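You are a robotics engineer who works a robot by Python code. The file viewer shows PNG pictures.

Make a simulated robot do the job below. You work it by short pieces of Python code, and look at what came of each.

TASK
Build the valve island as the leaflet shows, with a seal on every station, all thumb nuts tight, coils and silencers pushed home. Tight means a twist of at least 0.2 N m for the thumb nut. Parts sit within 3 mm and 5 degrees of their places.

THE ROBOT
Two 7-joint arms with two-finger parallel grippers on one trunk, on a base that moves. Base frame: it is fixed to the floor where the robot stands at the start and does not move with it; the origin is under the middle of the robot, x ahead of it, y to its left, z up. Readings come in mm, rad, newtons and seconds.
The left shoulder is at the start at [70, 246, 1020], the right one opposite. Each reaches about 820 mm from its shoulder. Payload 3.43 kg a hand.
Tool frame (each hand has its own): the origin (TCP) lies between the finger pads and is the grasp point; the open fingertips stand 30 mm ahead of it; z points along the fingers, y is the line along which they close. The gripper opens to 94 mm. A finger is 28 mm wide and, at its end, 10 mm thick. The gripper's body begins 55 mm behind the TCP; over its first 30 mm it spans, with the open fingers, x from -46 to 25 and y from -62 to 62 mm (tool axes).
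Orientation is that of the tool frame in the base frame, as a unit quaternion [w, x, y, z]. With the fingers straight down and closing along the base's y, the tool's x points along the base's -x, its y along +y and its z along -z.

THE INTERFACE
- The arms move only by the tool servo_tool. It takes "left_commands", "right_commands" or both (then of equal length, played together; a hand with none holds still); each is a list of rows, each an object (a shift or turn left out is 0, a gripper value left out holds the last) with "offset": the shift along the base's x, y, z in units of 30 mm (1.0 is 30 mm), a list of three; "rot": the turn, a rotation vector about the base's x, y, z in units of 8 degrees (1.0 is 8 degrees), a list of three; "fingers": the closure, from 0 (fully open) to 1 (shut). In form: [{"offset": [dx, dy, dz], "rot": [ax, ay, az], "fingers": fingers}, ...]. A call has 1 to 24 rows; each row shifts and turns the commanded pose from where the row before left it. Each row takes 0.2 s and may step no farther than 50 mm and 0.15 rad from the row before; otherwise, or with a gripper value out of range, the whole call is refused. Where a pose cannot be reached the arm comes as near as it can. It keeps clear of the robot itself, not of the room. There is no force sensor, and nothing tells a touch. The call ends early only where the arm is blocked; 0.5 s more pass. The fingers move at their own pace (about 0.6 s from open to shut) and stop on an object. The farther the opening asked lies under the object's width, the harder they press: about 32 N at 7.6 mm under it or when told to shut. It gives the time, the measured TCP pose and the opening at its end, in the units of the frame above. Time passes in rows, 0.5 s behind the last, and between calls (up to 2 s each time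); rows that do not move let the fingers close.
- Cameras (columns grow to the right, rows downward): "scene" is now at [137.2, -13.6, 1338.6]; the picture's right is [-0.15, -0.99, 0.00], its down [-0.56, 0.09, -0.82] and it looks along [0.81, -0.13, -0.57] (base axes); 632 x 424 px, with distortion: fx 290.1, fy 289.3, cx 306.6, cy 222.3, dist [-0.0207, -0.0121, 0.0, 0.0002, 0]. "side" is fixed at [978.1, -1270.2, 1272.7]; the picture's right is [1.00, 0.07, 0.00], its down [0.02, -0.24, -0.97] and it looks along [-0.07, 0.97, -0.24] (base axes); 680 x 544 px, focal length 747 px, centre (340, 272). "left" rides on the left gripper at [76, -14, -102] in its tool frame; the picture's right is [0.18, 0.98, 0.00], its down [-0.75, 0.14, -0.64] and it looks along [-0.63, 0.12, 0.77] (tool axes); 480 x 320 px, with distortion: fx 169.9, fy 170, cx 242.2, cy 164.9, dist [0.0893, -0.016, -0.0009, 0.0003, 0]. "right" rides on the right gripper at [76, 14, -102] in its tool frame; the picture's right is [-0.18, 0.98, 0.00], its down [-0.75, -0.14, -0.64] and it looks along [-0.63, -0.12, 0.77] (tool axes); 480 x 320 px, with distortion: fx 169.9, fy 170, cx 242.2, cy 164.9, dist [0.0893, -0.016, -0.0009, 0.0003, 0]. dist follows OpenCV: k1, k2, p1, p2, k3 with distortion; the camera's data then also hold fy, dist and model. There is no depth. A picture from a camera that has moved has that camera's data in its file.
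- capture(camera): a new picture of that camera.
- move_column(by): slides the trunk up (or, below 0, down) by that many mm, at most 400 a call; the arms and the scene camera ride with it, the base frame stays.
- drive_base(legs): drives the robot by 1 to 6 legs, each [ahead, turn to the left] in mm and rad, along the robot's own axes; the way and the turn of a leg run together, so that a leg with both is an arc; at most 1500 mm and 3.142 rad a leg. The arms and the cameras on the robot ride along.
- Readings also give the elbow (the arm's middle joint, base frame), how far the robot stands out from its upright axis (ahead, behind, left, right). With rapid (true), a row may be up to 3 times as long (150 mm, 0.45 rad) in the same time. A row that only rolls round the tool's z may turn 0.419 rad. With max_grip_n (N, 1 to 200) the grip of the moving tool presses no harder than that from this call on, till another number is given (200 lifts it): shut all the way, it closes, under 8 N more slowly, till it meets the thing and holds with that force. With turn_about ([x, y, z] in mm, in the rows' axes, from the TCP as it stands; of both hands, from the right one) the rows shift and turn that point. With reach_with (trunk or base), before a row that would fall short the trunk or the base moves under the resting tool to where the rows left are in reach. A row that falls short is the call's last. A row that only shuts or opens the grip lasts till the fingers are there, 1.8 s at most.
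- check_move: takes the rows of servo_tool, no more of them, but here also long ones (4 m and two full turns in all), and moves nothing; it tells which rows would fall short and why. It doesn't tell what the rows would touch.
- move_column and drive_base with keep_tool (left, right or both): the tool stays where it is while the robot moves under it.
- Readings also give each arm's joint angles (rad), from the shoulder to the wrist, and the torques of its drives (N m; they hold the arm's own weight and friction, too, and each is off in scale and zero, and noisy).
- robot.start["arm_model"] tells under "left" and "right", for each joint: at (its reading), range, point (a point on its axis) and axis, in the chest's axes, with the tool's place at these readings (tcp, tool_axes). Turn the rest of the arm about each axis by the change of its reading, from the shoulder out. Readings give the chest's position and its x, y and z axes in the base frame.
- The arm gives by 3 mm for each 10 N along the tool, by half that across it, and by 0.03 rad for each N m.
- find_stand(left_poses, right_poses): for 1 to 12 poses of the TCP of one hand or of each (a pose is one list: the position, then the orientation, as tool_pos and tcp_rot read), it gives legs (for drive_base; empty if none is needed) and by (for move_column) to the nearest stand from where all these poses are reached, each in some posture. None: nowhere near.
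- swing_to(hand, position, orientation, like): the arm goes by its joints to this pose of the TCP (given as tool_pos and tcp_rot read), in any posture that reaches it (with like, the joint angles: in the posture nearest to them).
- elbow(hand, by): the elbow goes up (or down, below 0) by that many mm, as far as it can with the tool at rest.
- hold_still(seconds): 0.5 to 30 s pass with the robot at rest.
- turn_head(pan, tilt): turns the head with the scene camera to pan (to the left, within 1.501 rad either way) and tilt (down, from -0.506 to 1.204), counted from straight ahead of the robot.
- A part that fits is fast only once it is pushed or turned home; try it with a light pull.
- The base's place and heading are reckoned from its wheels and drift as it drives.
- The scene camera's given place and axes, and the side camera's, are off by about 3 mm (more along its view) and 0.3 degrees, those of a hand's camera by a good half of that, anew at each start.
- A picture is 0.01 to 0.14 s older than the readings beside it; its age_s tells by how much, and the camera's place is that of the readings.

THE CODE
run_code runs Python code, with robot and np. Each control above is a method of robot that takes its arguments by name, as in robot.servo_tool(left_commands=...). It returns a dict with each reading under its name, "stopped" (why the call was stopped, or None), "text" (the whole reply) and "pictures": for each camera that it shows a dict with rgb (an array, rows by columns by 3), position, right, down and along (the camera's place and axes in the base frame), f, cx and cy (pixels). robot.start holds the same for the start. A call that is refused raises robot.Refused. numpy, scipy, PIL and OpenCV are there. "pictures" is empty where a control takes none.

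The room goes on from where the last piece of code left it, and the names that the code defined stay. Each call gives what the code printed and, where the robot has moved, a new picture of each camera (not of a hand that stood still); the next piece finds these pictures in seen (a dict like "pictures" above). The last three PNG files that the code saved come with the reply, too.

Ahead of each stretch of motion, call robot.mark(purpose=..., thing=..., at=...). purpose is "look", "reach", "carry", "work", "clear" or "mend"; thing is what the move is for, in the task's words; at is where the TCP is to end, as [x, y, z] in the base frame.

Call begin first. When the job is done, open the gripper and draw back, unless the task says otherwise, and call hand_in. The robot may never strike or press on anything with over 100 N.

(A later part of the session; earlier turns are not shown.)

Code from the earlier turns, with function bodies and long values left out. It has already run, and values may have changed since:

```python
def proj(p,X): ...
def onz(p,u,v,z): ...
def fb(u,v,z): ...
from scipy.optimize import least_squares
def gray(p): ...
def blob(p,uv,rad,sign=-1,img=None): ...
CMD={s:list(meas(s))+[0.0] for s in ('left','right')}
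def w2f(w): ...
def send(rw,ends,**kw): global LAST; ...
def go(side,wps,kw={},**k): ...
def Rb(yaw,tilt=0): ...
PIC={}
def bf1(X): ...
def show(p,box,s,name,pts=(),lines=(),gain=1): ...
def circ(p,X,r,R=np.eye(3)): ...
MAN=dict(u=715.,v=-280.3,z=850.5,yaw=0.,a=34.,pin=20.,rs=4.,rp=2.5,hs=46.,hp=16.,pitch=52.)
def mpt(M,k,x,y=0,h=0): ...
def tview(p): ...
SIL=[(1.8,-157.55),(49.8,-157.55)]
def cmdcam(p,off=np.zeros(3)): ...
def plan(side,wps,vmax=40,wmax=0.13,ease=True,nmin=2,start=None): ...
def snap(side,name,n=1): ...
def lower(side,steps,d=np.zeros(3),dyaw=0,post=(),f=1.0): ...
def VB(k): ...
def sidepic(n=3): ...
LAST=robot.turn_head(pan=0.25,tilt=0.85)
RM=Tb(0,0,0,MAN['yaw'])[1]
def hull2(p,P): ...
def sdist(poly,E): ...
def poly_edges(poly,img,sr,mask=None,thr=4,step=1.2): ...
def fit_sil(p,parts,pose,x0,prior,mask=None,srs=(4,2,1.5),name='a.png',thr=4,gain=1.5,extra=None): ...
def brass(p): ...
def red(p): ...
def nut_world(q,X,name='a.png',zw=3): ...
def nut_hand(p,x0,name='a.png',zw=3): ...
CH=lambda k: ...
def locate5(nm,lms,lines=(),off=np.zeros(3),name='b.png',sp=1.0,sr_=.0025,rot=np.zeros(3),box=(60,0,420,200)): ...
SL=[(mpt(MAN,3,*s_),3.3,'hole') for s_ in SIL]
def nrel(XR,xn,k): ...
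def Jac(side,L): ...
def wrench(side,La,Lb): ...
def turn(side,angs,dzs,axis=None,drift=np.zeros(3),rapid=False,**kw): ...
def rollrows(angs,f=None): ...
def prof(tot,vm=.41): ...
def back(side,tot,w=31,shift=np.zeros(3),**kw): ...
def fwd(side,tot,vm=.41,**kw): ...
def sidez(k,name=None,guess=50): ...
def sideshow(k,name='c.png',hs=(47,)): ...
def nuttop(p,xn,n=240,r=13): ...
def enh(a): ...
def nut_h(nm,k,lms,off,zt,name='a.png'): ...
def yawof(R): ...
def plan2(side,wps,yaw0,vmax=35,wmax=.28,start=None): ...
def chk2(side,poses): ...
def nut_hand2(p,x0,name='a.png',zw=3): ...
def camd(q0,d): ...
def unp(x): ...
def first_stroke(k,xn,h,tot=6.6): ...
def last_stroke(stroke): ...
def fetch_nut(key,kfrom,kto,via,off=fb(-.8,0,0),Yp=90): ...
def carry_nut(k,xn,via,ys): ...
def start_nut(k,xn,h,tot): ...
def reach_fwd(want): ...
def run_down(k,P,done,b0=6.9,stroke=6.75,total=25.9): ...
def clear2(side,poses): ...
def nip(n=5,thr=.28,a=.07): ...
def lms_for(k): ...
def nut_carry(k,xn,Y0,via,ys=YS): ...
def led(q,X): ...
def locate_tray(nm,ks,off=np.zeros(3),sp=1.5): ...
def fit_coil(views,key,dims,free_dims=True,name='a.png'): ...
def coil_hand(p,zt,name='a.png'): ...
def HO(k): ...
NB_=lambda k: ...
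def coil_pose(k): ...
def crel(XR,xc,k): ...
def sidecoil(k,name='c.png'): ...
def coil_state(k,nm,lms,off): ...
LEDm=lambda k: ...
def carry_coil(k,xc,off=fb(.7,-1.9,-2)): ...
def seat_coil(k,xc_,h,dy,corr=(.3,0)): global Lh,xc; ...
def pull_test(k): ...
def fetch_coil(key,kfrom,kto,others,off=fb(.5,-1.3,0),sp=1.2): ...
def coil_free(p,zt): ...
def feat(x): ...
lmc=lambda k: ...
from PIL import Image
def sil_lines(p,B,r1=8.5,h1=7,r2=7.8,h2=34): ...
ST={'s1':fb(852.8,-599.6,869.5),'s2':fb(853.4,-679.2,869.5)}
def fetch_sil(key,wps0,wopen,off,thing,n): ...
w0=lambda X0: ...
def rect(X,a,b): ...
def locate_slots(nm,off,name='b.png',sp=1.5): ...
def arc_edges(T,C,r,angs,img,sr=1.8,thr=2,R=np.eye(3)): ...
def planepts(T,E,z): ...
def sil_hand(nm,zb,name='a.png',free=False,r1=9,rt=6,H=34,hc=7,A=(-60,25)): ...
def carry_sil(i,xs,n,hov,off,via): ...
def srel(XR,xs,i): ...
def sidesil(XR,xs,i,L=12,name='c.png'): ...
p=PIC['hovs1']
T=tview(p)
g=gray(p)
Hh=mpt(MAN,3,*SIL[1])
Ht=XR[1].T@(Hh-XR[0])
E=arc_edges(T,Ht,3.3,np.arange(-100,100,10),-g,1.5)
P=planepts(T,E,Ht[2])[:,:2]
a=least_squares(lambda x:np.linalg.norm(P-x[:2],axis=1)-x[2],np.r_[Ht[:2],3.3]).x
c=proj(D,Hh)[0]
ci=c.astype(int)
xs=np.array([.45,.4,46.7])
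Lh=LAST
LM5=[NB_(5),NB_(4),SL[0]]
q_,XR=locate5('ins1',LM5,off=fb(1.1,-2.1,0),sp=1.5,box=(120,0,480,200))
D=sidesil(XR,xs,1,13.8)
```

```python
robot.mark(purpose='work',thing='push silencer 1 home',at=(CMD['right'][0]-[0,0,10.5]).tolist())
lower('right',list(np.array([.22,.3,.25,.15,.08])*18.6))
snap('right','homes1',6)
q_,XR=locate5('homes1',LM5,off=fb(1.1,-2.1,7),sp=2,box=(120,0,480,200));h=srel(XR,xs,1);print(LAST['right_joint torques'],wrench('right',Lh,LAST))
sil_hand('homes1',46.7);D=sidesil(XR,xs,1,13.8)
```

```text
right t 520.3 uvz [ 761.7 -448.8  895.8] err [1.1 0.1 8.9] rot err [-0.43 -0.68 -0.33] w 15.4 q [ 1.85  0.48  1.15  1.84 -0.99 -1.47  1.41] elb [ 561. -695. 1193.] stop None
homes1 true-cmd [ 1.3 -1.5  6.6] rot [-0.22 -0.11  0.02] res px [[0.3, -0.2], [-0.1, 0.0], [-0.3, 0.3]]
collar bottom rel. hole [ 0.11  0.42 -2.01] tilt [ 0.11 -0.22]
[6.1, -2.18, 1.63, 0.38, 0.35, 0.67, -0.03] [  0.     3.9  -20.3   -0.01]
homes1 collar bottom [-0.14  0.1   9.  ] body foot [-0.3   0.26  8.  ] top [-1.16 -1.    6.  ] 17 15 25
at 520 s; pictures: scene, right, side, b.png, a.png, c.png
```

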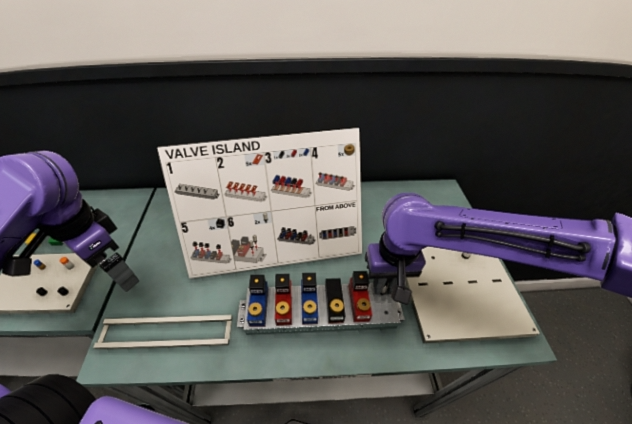

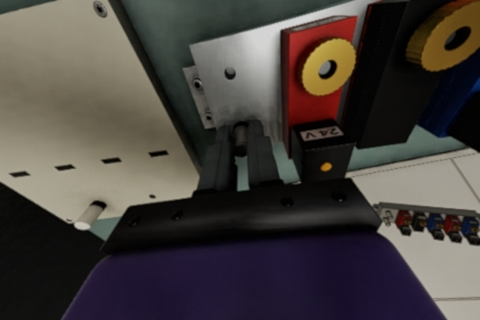

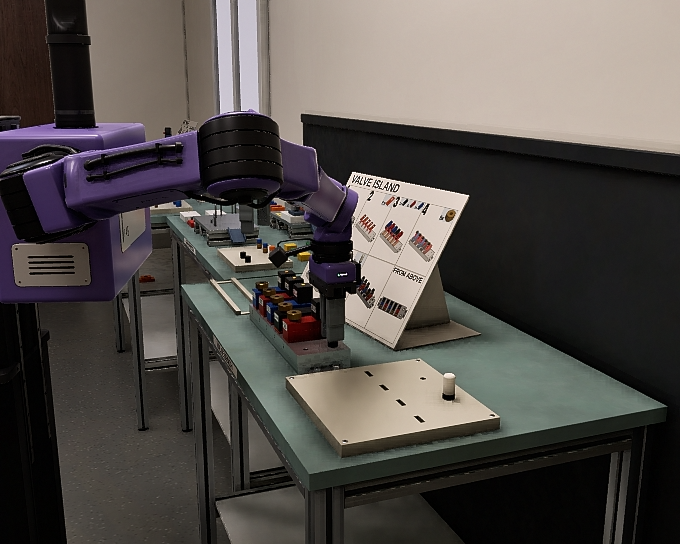

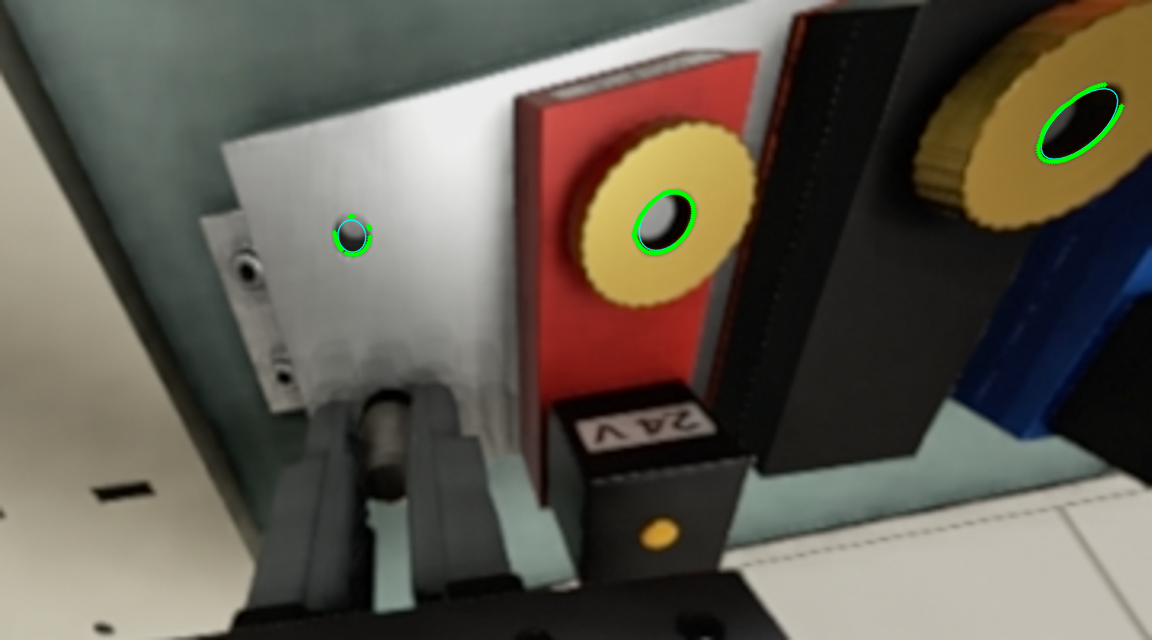

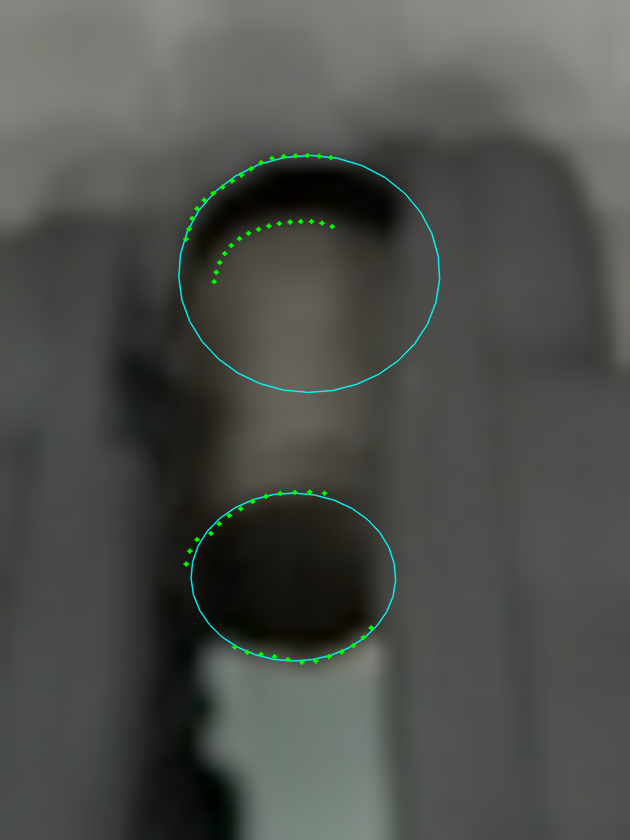

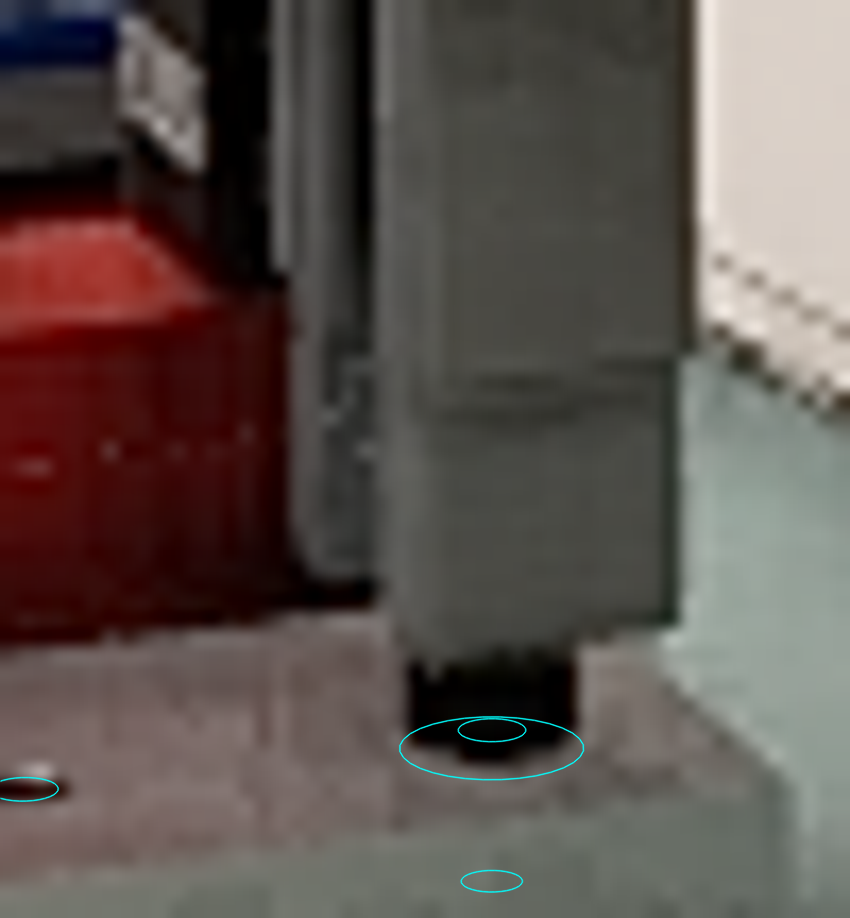

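```python
robot.mark(purpose='work',thing='light pull on silencer 1',at=(CMD['right'][0]+[0,0,13]).tolist())
lower('right',[-6,-4.5,-2.7])
snap('right','pulls1',6)
q_,XR=locate5('pulls1',LM5,off=fb(1.1,-2.1,-5.5),sp=2,box=(120,0,480,200),name=None);h=srel(XR,xs,1);print(LAST['right_joint torques'],wrench('right',Lh,LAST))
sil_hand('pulls1',46.7);D=sidesil(XR,xs,1,13.8)
```

```text
right t 521.1 uvz [ 762.  -449.1  895.9] err [ 1.4 -0.3 -4.2] rot err [-0.15 -0.39 -0.1 ] w 15.4 q [ 1.86  0.49  1.14  1.85 -0.98 -1.46  1.4 ] elb [ 557. -695. 1189.] stop None
pulls1 true-cmd [ 1.4 -2.  -6.1] rot [-0.1  -0.03 -0.08] res px [[0.2, -0.2], [-0.1, 0.1], [-0.2, 0.1]]
collar bottom rel. hole [ 0.18  0.09 -1.52] tilt [ 0.03 -0.1 ]
[16.03, 1.69, 8.78, -1.12, 0.22, -0.46, -0.04] [-3.8 -2.4  7.2 -0. ]
pulls1 collar bottom [-0.18  0.03  9.  ] body foot [-0.24  0.17  8.  ] top [-1.18 -0.98  5.97] 17 15 23
at 521 s; pictures: scene, side, a.png, c.png
```

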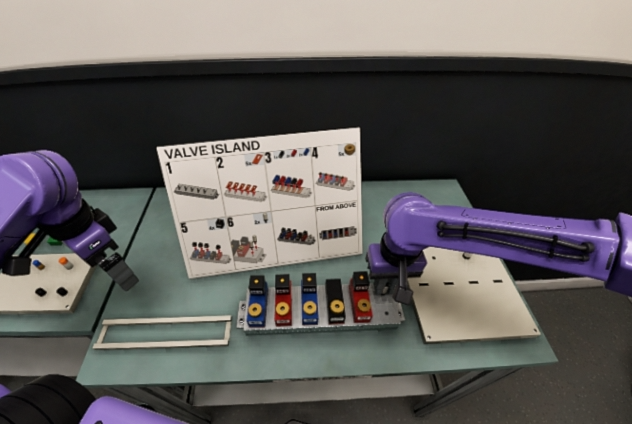

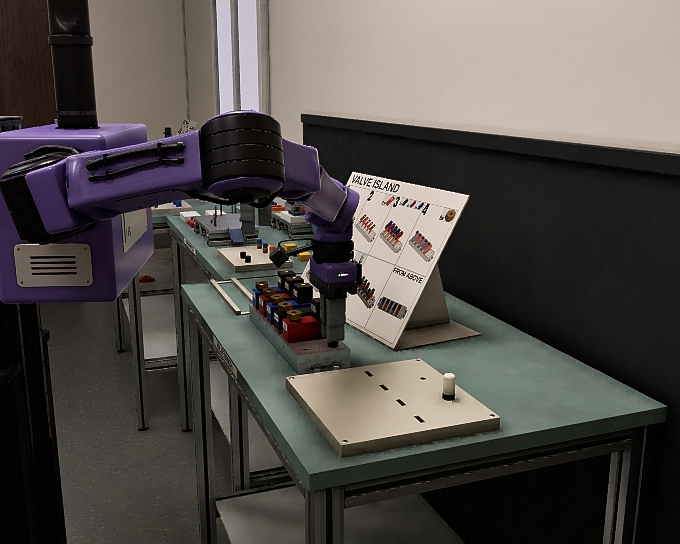

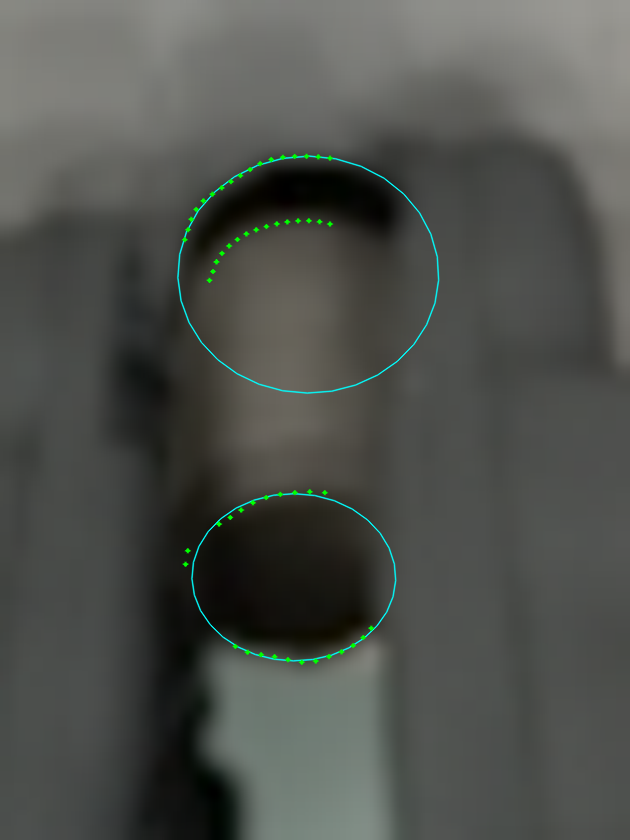

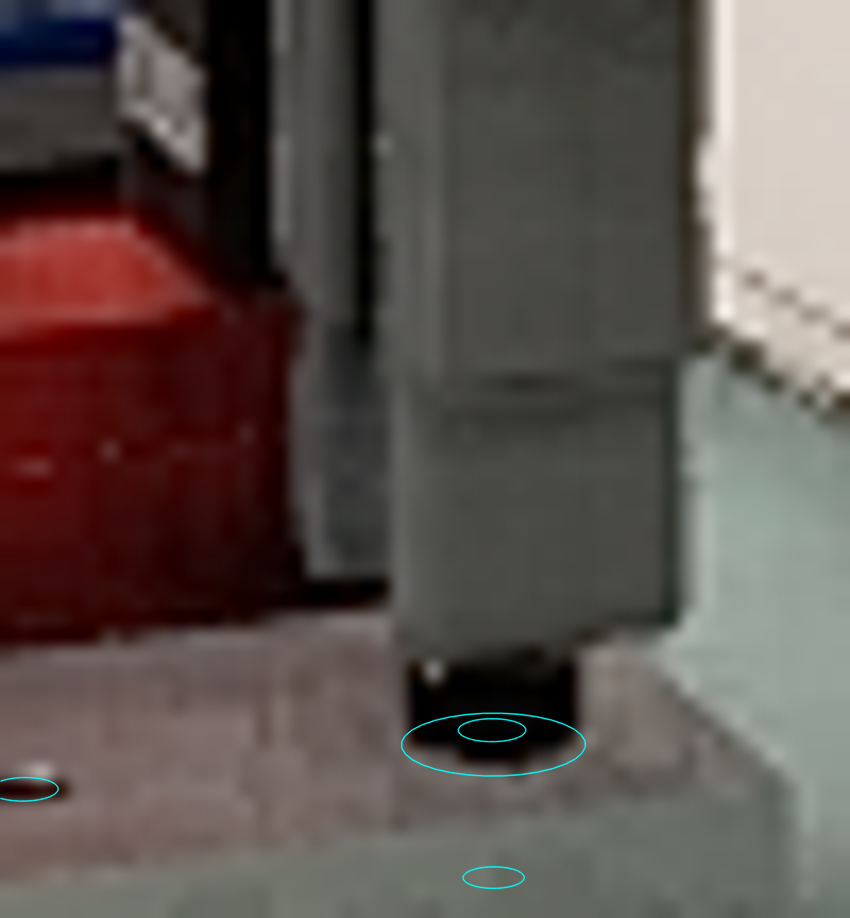

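```python
q,XRt=locate_slots('helds1',fb(.7,-1.3,-1.5),name=None)
w1=lambda X0:[(X0+[0,0,28],None,None,18),(fb(790,-530,940),Rb(0),w2f(34)),(fb(836,-645,938),None,None)]
fetch_sil('s2',w1,28,fb(.6,-.6,0),'silencer 1 in the manifold',2)
q,XRt=locate_slots('picks2',fb(.6,-.8,0));print('tray plane in tool',(XRt[1].T@(ST['s2']-[0,0,34]-XRt[0])).round(2))
zt=(XRt[1].T@(ST['s2']-[0,0,34]-XRt[0]))[2]
r_=sil_hand('picks2',zt)
```

```text
helds1 4 true-cmd [ 0.2 -0.8  0.2] [-0.17 -0.03 -0.03] slot [ 6.73 21.69] rms 0.2
14 every row is in reach
right t 522.0 uvz [ 759.8 -451.1  899.3] err [-0.8 -2.2 -0.8] rot err [-0.15 -0.39 -0.1 ] w 27.4 q [ 1.86  0.49  1.15  1.85 -0.97 -1.47  1.4 ] elb [ 556. -698. 1195.] stop None
right t 525.4 uvz [ 853.  -679.5  878.7] err [ 0.2 -0.9 -1.8] rot err [-0.11 -0.03  0.01] w 34.4 q [ 1.67  0.65  1.21  1.24 -0.93 -1.57  0.72] elb [ 532. -731. 1151.] stop None
picks2 2 true-cmd [ 1.5 -1.  -1.3] [-0.01 -0.01  0.21] slot [ 6.73 21.63] rms 0.15
tray plane in tool [ 0.88  0.39 43.66]
picks2 collar bottom [1.12 0.31 9.  ] body foot [1.49 0.77 8.  ] top [0.49 0.52 6.  ] 17 15 2
at 525 s; pictures: scene, right, side, b.png, a.png
```

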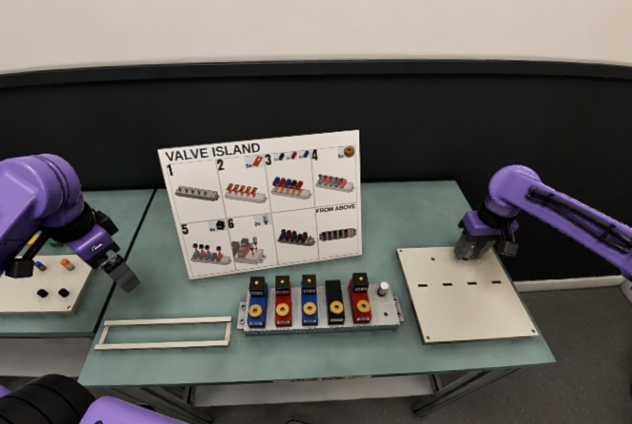

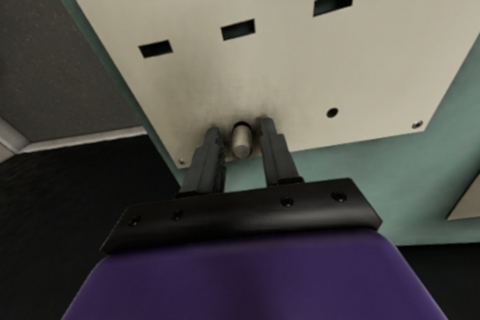

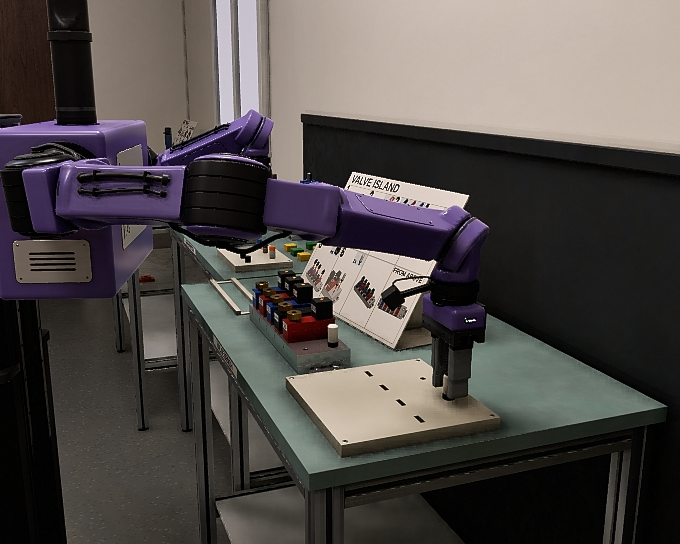

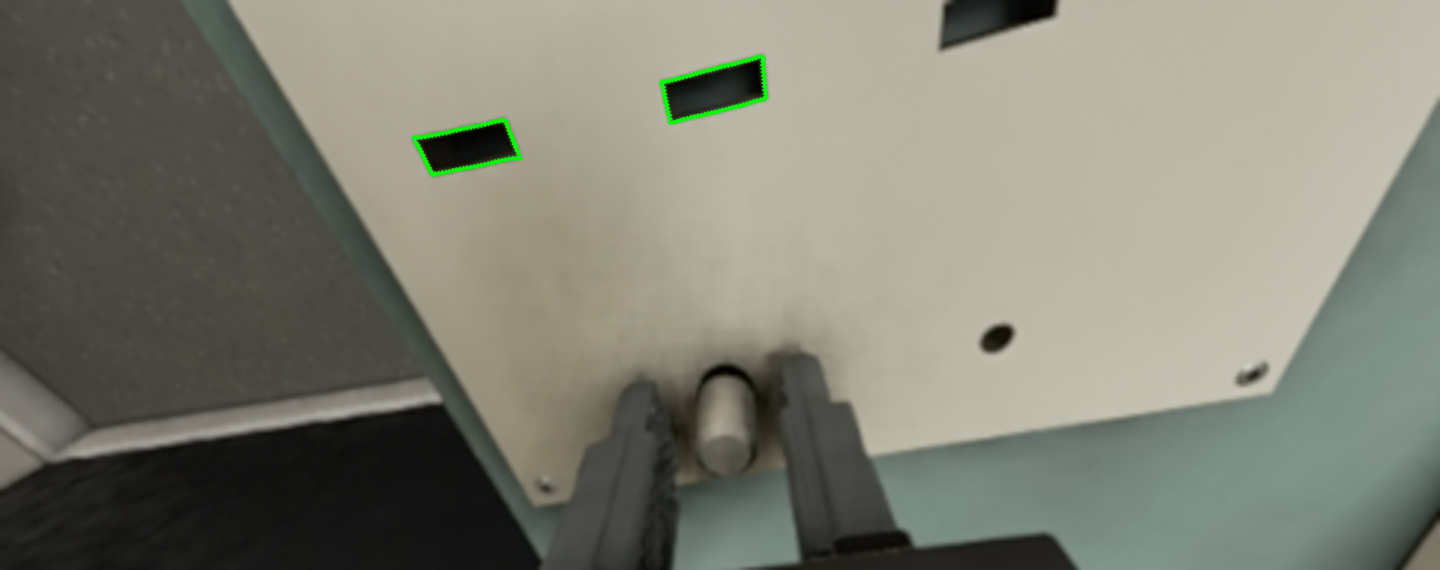

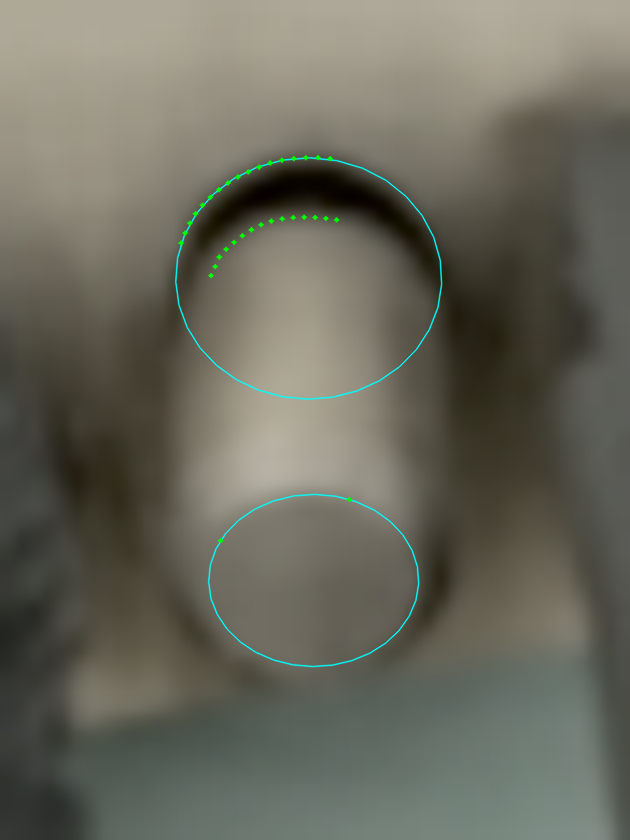

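```python
X=CMD['right'][0]+[0,0,2.4]
send({'right':[dict(offset=[0,0,2.4/30],fingers=float(w2f(26))),dict(fingers=1.0)]},{'right':[X,CMD['right'][1],1.0]})
snap('right','helds2',8)
q,XRt=locate_slots('helds2',fb(.8,-.9,-1.5),name=None);b_=XRt[1].T@(ST['s2']-[0,0,34]-XRt[0]);print('tray plane in tool',b_.round(2))
r_=sil_hand('helds2',b_[2])
# same measures with the first silencer's depth, for comparison
sil_hand('helds1',46.7,None)
# distance of the empty tray hole and the screws as a second scale
for nm,XR_ in (('helds2',XRt),):
    qq=q;u=blob(qq,proj(qq,ST['s1']-[0,0,34])[0],6,-1)[0];print('tray hole 1',bf1(onz(qq,*u,835.5)))
```

```text
right t 526.0 uvz [ 852.3 -680.1  882.6] err [-0.5 -1.5 -0.3] rot err [-0.11 -0.03  0.01] w 15.5 q [ 1.68  0.66  1.21  1.25 -0.92 -1.57  0.72] elb [ 532. -729. 1151.] stop None
helds2 2 true-cmd [ 0.6 -1.4 -1.5] [-0.02 -0.01  0.2 ] slot [ 6.72 21.55] rms 0.14
tray plane in tool [-0.    0.79 45.87]
helds2 collar bottom [-0.25 -0.13  9.  ] body foot [0.01 0.28 8.  ] top [-1.58 -0.87  6.39] 17 15 25
helds1 collar bottom [-0.29  0.25  9.  ] body foot [-0.03  0.52  8.  ] top [-1.34 -0.83  6.08] 17 15 25
tray hole 1 [ 851.8 -599.4  835.5]
at 526 s; pictures: scene, right, side, a.png
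```

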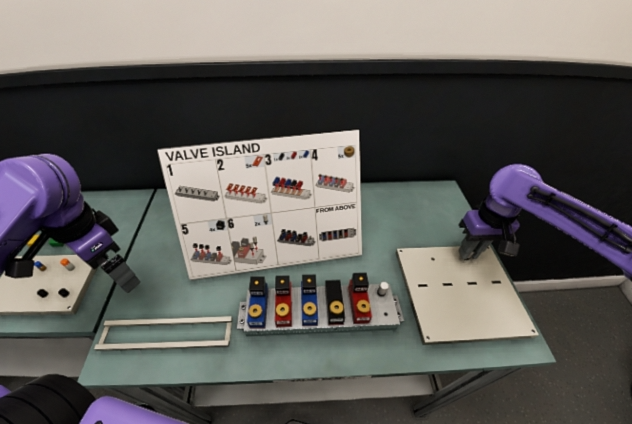

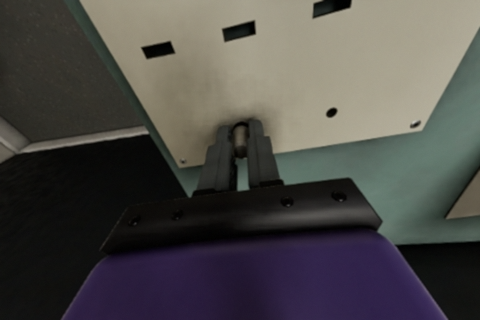

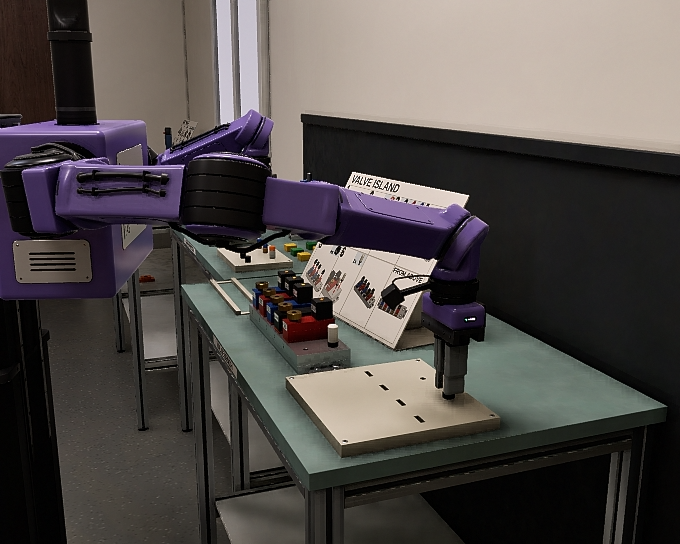

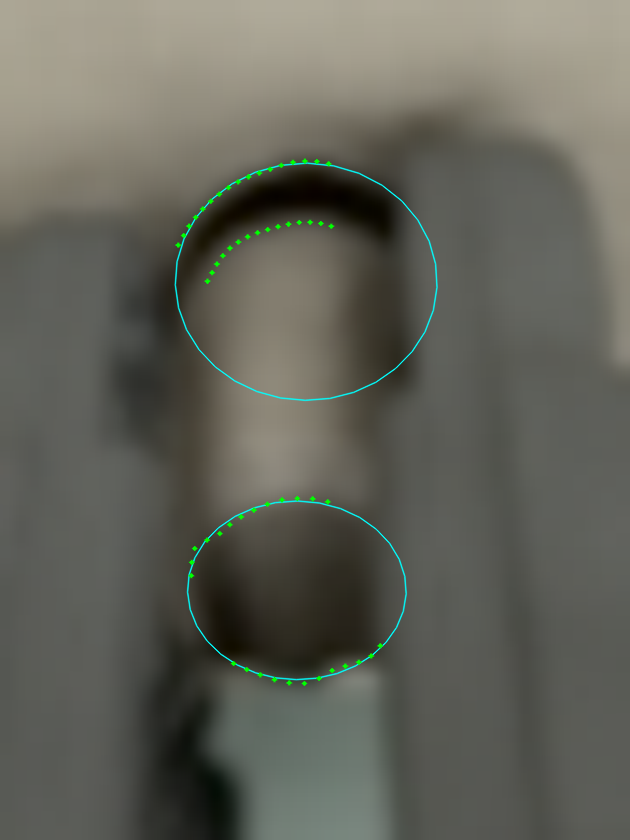

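```python
xs=np.array([.45,.3,45.9])
carry_sil(0,xs,2,28,fb(1.0,-2.0,-2.2),fb(776,-570,948))
snap('right','hovs2',8)
p=PIC['hovs2'];q=cmdcam(p,fb(1,-2,-2.2))
show(q,(120,0,480,200),3.2,'b.png',lines=[circ(q,a[0],a[1]) for a in (NB_(5),NB_(4),NB_(3),SL[0])],gain=1.2)
show(q,(220,100,265,170),12,'a.png',lines=[circ(q,SL[0][0],3.3)],gain=1.6)
```

```text
15 every row is in reach
[ 852.8 -678.6  884.8] [ 852.8 -678.6  894.6] [ 852.8 -678.6  913.4] [ 850.8 -675.9  929.2] [ 834.4 -653.5  937.9] [ 809.1 -618.4  944.2] [ 784.4 -582.9  947.6] [ 767.5 -556.5  947.8] [ 751.3 -531.2  946.7] [ 736.2 -506.8  944.6] [ 723.8 -485.2  941.8] [ 716.2 -468.1  938.4] [ 713.8 -456.5  933.5] [ 713.  -450.8  927.6] [ 712.9 -448.9  924.9] right t 529.4 uvz [ 712.4 -449.8  923.5] err [-0.4 -0.9 -1.4] rot err [-0.22 -0.05 -0.1 ] w 15.5 q [ 1.93  0.59  1.17  2.04 -0.95 -1.51  1.51] elb [ 538. -717. 1210.] stop None
at 529 s; pictures: scene, right, side, b.png, a.png
```

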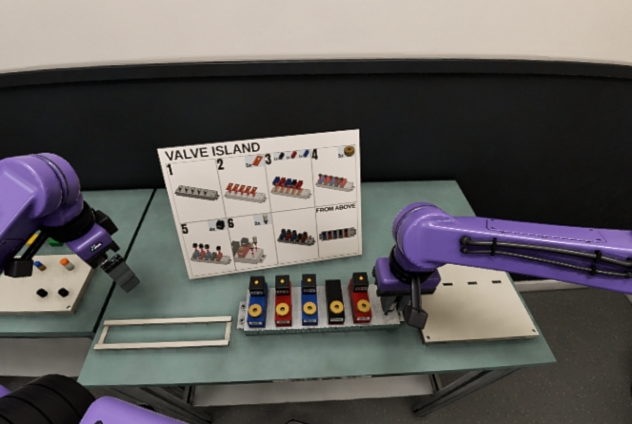

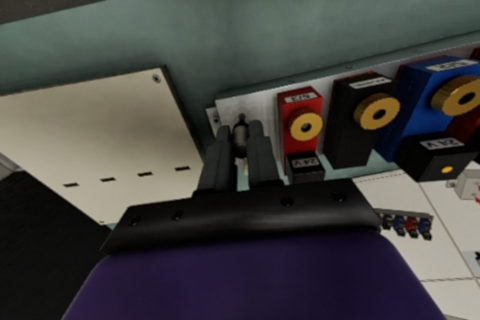

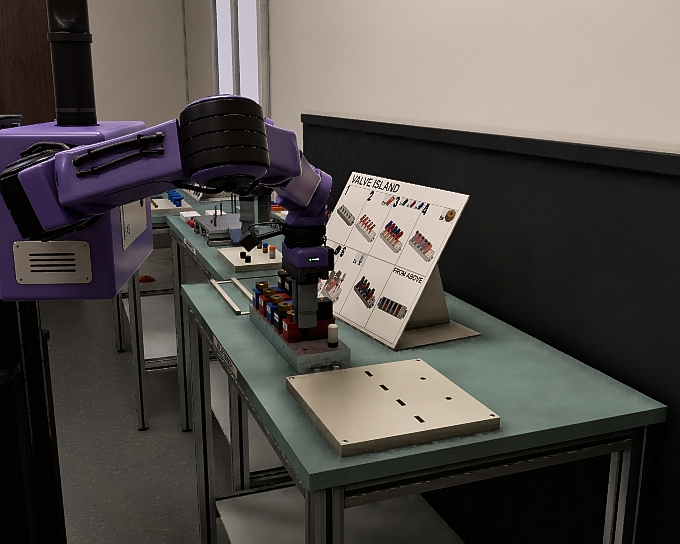

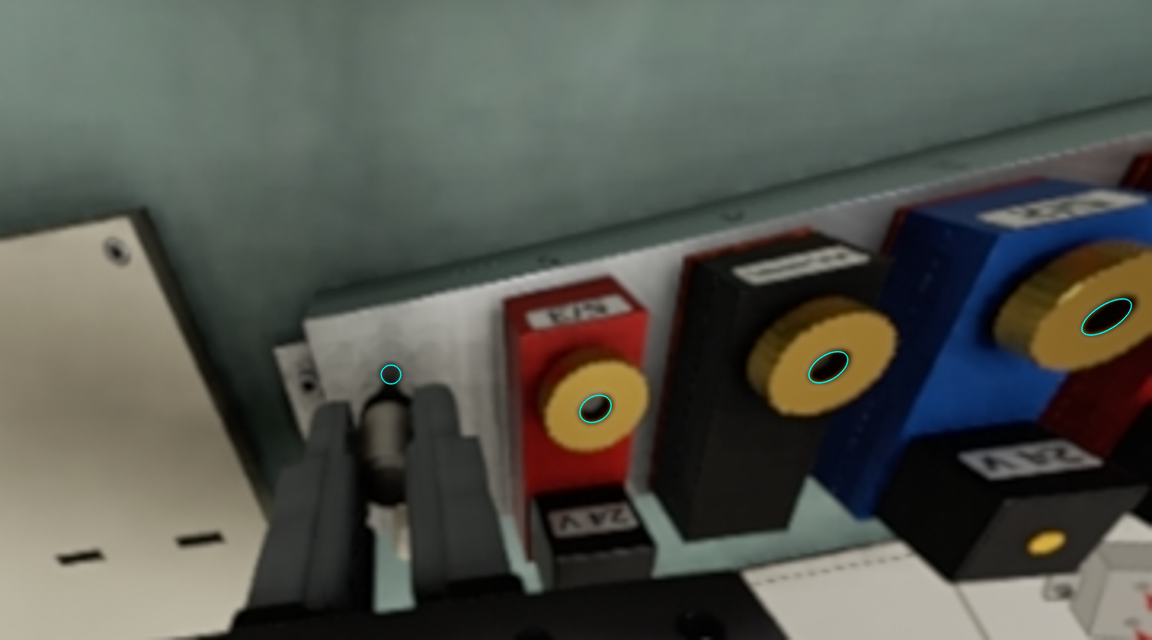

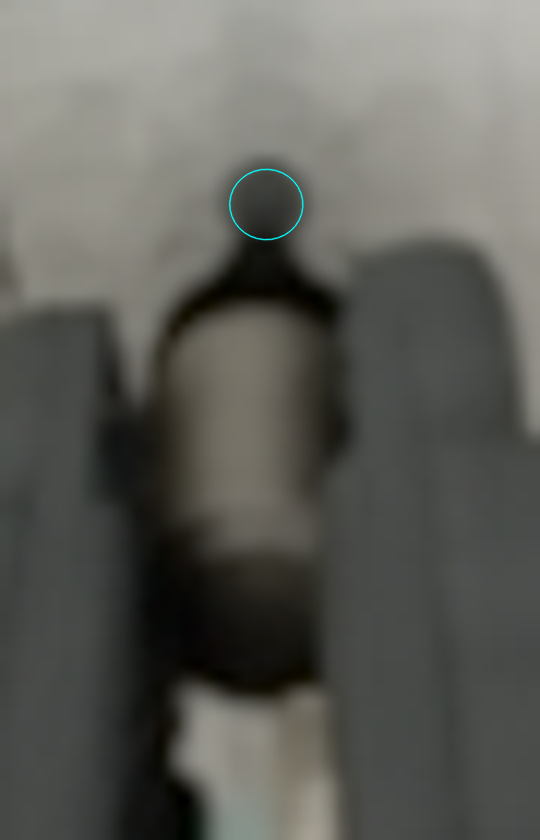

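```python
LM5=[NB_(5),NB_(4),NB_(3)]
q_,XR=locate5('hovs2',LM5,off=fb(1,-2,-2.2),sp=1.5,name=None);h=srel(XR,xs,0)
p=PIC['hovs2'];T=tview(p);g=gray(p)
Hh=mpt(MAN,3,*SIL[0]);Ht=XR[1].T@(Hh-XR[0]);print('hole in tool (model)',Ht.round(2))
E=arc_edges(T,Ht,3.3,np.arange(-100,100,10),-g,1.5);P=planepts(T,E,Ht[2])[:,:2]
a=least_squares(lambda x:np.linalg.norm(P-x[:2],axis=1)-x[2],np.r_[Ht[:2],3.3]).x;print('hole seen',a.round(2),'(first: model .12 .79 73.89, seen .72 .82 3.66)')
print(g[111:128,236:250].round(0).astype(int))
sil_hand('hovs2',45.9,None)
D=sidesil(XR,xs,0,13.8)
c=proj(D,Hh)[0];print(c,proj(D,Hh+[0,0,15]));ci=c.astype(int)
print(ci[0]-8,ci[1]-21);print(gray(D)[ci[1]-21:ci[1]+4,ci[0]-8:ci[0]+9].round(0).astype(int))
```

```text
hovs2 true-cmd [ 1.4 -1.9 -2.7] rot [ 0.02 -0.   -0.06] res px [[0.0, -0.1], [-0.0, -0.0], [-0.0, 0.1]]
collar bottom rel. hole [ 0.38  0.07 27.54] tilt [0.   0.02]
hole in tool (model) [ 0.84  0.22 73.44]
hole seen [1.05 0.27 3.7 ] (first: model .12 .79 73.89, seen .72 .82 3.66)
[[106 105 101  97  96  96  96  94  93  93  96  93  91  94]
 [ 99 100  99  94  92  90  90  91  93  94  92  89  89  93]
 [ 97  97  93  84  69  56  53  63  82  90  89  89  90  93]
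 [ 95  94  82  60  42  32  29  36  56  75  87  89  89  89]
 [ 90  86  67  42  30  28  27  27  36  60  81  86  88  88]
 [ 81  76  57  34  26  24  24  23  29  50  74  80  84  86]
 [ 79  75  55  32  22  20  19  20  27  48  71  78  81  85]
 [ 80  78  63  36  19  15  15  18  31  55  74  80  81  85]
 [ 75  77  69  41  16   9   9  16  38  62  74  74  74  80]
 [ 72  71  59  31   7   3   3  10  34  59  69  68  65  67]
 [ 76  66  43  15   3   4   4   6  22  48  65  68  60  50]
 [ 67  47  21   3   2   3   2   2   6  28  50  61  59  44]
 [ 38  19   3   1   2   2   2   1   0   7  21  36  46  40]
 [ 10   1   1   1   1   1   1   1   0   0   1  10  24  32]
 [  1   3   9  17  22  22  19  13   5   2   0   1  13  29]
 [ 14  28  38  46  52  52  46  36  22  11   4   3  17  32]
 [ 40  54  63  66  67  63  57  48  35  23  13  10  21  34]]
hovs2 collar bottom [0.33 0.74 9.  ] body foot [0.08 0.11 8.  ] top [-1.64 -0.96  6.42] 15 15 19
[304.909 348.93 ] [[304.816 340.256]]
296 327
[[14 12 12 64 54 48 47 45 46 47 47 52 36 24 30 17  6]
 [14 14 12  4  1  8  0 18  0  0  0  0  0  0  6  6  6]
 [14 13 13  8  1  0  0  0  0  0  0  1  1  2 19  5  8]
 [13 12 13 10  2  2  1  1  1  1  1  2  1  2  9  8  8]
 [16 13 28  7  2  2  2  2  2  2  2  2  1  4  7  7  8]
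 [10 10 10 10  8  2  1  2  2  2  5  1  5  9  9  7  7]
 [13 13 10  7 10 11  3  0  1  1  1  5  5  5  7  8  8]
 [12 12 10  8 11 11  4  1  1  1  2  4  5  6  6  8  8]
 [10 10  7  7  7  6  6  1  1  2  2  4  3  4  5  7  5]
 [10 10  7  7  7  5  5  2  2  2  2  4  4  4  5  6  6]
 [ 8  7  5  5  5  6  7  2  2  2  1  5  4  5  4  6  4]
 [ 8  7  5  5  5  4  2  2  2  2  2  3  2  3  3  3  5]
 [ 8  6  5  3  3  4  2  1  1  1  1  5  2  2  2  3  2]
 [ 6  9  5  7  4  3  2  1  1  1  1  1  1  2 12  5 12]
 [ 5  5  3  3  2  7 22 19 39 61 42 53 46 46 44 46 45]
 [22 29 27 38 40 53 54 55 52 49 50 41 41 43 48 49 49]
 [49 50 48 48 47 45 51 48 46 49 49 49 48 47 45 48 46]
 [46 48 48 48 48 54 55 55 49 50 54 54 52 49 54 56 58]
 [54 53 44 51 52 55 59 62 64 55 54 47 48 49 47 51 50]
 [55 47 46 54 53 53 48 49 50 52 51 53 50 51 47 50 50]
 [58 56 65 55 56 56 49 52 50 51 48 57 49 50 52 44 46]
 [40 60 68 65 57 58 49 55 42 66 53 52 56 49 52 42 45]
 [42 39 49 66 64 59 49 22  1  2  1 15 48 53 50 52 36]
 [72 71 68 64 64 60 46 52 46 48 45 60 58 55 52 50 49]
 [64 68 67 64 66 69 51 50 52 49 49 60 52 52 54 55 54]]
at 529 s; pictures: c.png
```

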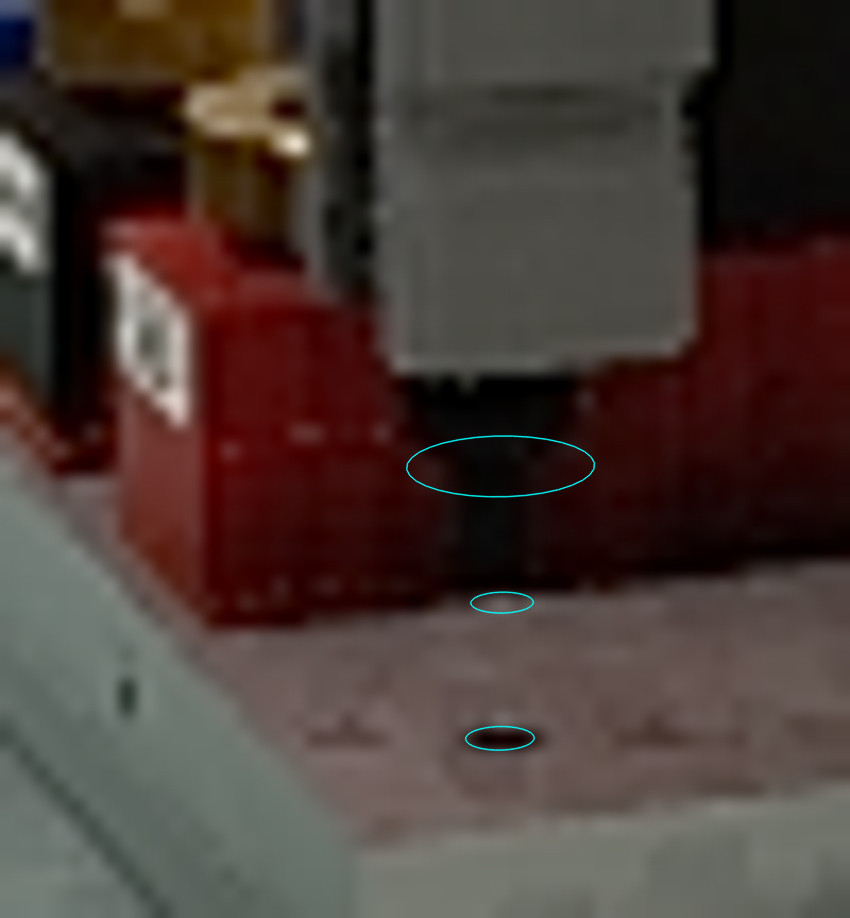

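```python
Lh=LAST
lower('right',list(np.array([.15,.35,.3,.2])*20.0),d=fb(-.1,.0,0))
snap('right','ins2',6)
q_,XR=locate5('ins2',LM5,off=fb(1.4,-1.9,-1.2),sp=1.5,name=None);h=srel(XR,xs,0);w_=wrench('right',Lh,LAST);print(w_)
r_=sil_hand('ins2',45.9,None);D=sidesil(XR,xs,0,13.8,'a.png')
if h[2]<10.5 and w_[2]>-9 and abs(r_[1][0]-.08)<.6:
    robot.mark(purpose='work',thing='push silencer 2 home',at=(CMD['right'][0]-[0,0,h[2]+2]).tolist())
    lower('right',list(np.array([.22,.3,.25,.15,.08])*(h[2]+10.2)))
    snap('right','homes2',6)
    q_,XR=locate5('homes2',LM5,off=fb(1.3,-1.6,7),sp=2,box=(120,0,480,200));h=srel(XR,xs,0);print(LAST['right_joint torques'],wrench('right',Lh,LAST))
    sil_hand('homes2',45.9,None);D=sidesil(XR,xs,0,13.8)
else: print('NOT IN')
```

```text
right t 530.6 uvz [ 711.1 -447.9  908.6] err [-1.6  1.1  3.7] rot err [-0.22 -0.05 -0.1 ] w 15.5 q [ 1.9   0.58  1.14  2.04 -1.   -1.47  1.51] elb [ 540. -714. 1204.] stop None
ins2 true-cmd [ 0.8 -0.9  1.2] rot [ 0.04 -0.01  0.03] res px [[-0.1, 0.0], [0.1, -0.0]]
collar bottom rel. hole [-0.32  1.15 11.41] tilt [0.01 0.04]
[  1.     1.3  -10.4    0.01]
ins2 collar bottom [1.19 1.65 9.  ] body foot [0.12 0.08 8.  ] top [-1.55 -1.04  6.28] 17 15 20
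NOT IN
at 531 s; pictures: scene, right, side, a.png
```

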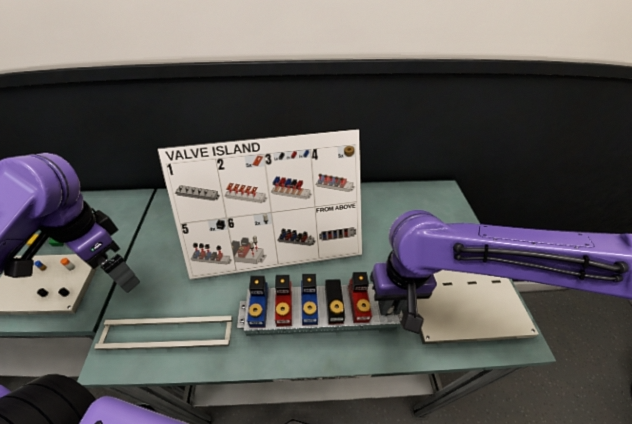

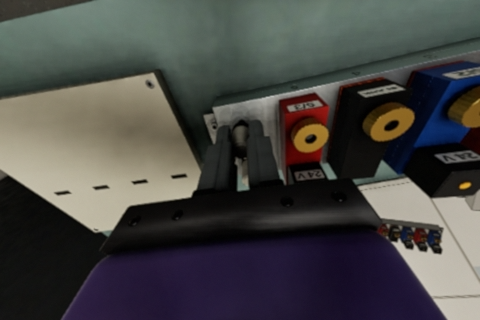

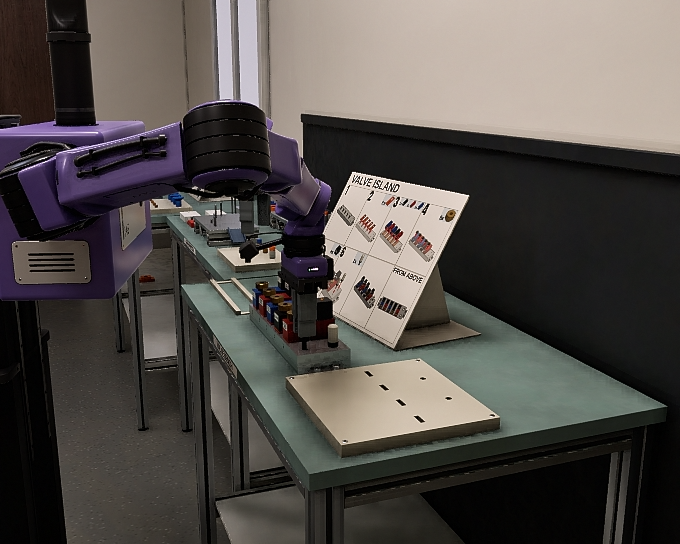

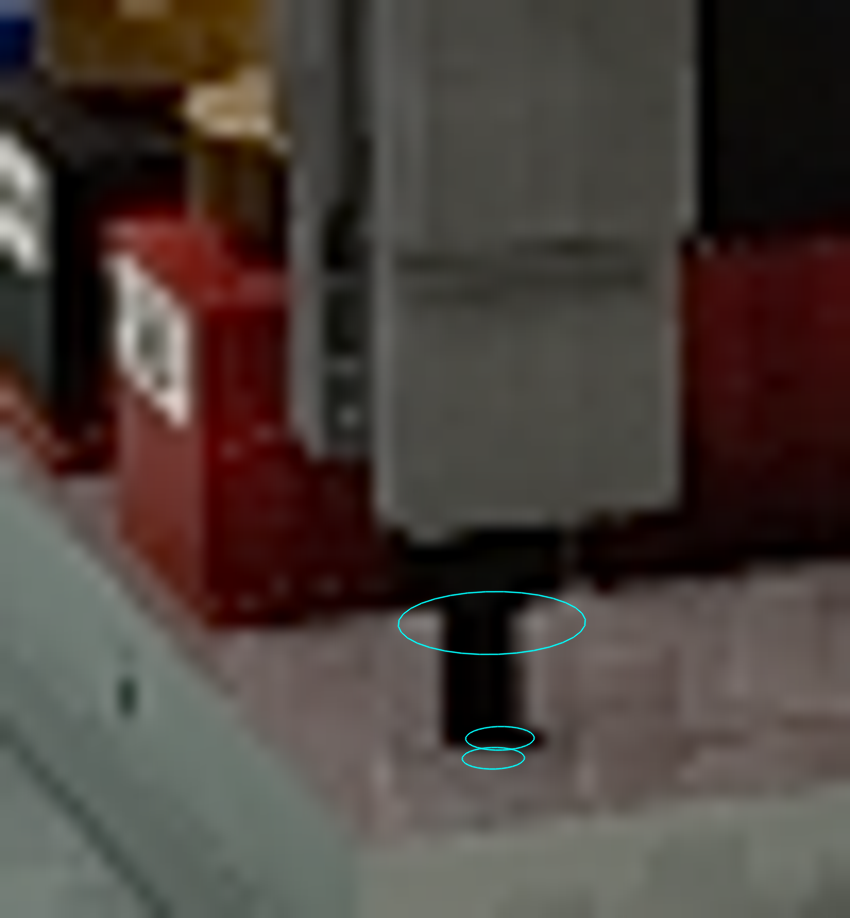

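```python
def side_stem(D,i,rows=(3,8)):
    Hh=mpt(MAN,3,*SIL[i]);c=proj(D,Hh)[0];ci=np.round(c).astype(int);g=gray(D)
    print('hole',c.round(2),'cols from',ci[0]-7,'rows from',ci[1]-10);print(g[ci[1]-10:ci[1]+3,ci[0]-7:ci[0]+8].round(0).astype(int))
side_stem(D,0)
d=fb(1.7,-1.05,0);X=CMD['right'][0]+d+[0,0,5]
robot.mark(purpose='mend',thing='silencer 2: stem off the rim and over its hole',at=X.tolist())
rows=[dict(offset=[0,0,6/30]),dict(offset=((d*.7+[0,0,5])/30).tolist()),dict(offset=((d*.3+[0,0,-1])/30).tolist()),dict(offset=[0,0,-3/30]),dict(offset=[0,0,-2/30])]
send({'right':rows},{'right':[X,CMD['right'][1],1.0]})
snap('right','ins2b',6)
q_,XR=locate5('ins2b',LM5,off=fb(1.,-1.2,-1.2),sp=1.5,name=None);h=srel(XR,xs,0);w_=wrench('right',Lh,LAST);print(w_)
r_=sil_hand('ins2b',45.9);D=sidesil(XR,xs,0,11.4);side_stem(D,0)
```

```text
hole [304.91 348.93] cols from 298 rows from 339
[[ 3  2  1  1  2  2  2  2  2  2  1  5  0  0  1]
 [ 6  2  0  0  2  2  2  2  0  0  0 19 26  2 12]
 [ 2  1  2  4  0  2  2  0  0 28 40 71 61 54 48]
 [39 63 78 71  2  0  1  0 36 82 65 59 62 63 59]
 [55 61 61 59  0  0  1  0 29 69 60 55 61 61 56]
 [60 57 62 57  0  0  1  0 27 66 58 57 65 71 68]
 [60 57 57 57  1  0  1  0 14 63 56 52 62 59 55]
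 [59 57 60 54  1  0  1  0 16 66 55 51 58 59 55]
 [66 53 58 57  1  0  1  0 12 64 49 46 51 49 46]
 [63 59 54 53  1  0  0  0 12 52 54 41 46 56 55]
 [63 47 61 63  2  0  0  0  0  2 38 36 58 53 53]
 [73 49 51 46 58 50 46 46 34 46 45 39 60 53 50]
 [88 59 60 62 52 55 59 53 51 53 49 50 75 56 53]]
right t 532.1 uvz [ 714.3 -449.7  908.1] err [-0.2  0.3 -1.8] rot err [-0.11 -0.03 -0.1 ] w 15.5 q [ 1.9   0.58  1.15  2.04 -0.99 -1.48  1.5 ] elb [ 535. -716. 1203.] stop None
ins2b true-cmd [ 1.1 -2.  -2.9] rot [-0.03  0.01 -0.02] res px [[0.0, -0.0], [-0.0, 0.0]]
collar bottom rel. hole [ 1.69 -1.04 12.29] tilt [-0.01 -0.03]
[-1.2 -0.8  1.5 -0. ]
ins2b collar bottom [0.16 0.3  9.  ] body foot [0.12 0.02 8.  ] top [-1.68 -0.88  6.41] 11 15 20
hole [304.91 348.93] cols from 298 rows from 339
[[ 4  3 11  1  1  1  1  0  2  2  2  1  1  2  1]
 [ 5  4  6  0  0  2  2  2  2  2  0  0  1 35 36]
 [ 2  2  2 11  4  0  0  2  2  0  3 25 41 72 56]
 [40 56 69 83 90 36  0  1  0  3 80 83 76 68 69]
 [56 62 65 65 73 32  0  1  0  1 65 68 65 68 64]
 [55 61 63 65 73 33  0  1  0  1 63 65 68 73 75]
 [51 55 61 58 72 32  0  1  0  1 59 59 63 66 65]
 [54 59 62 63 67 32  0  0  0  1 58 62 64 63 63]
 [62 64 57 61 72 35  0  1  0  1 53 55 52 52 54]
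 [63 77 52 57 69 31  0  0  0  0 52 51 48 49 51]
 [65 82 50 54 64  3  0  0  0  1 47 45 34 60 60]
 [68 78 56 46 48 62 44 39 48 52 48 44 43 62 56]
 [65 94 68 67 60 55 58 66 63 53 52 50 53 77 60]]
at 532 s; pictures: scene, right, side, a.png, c.png
```

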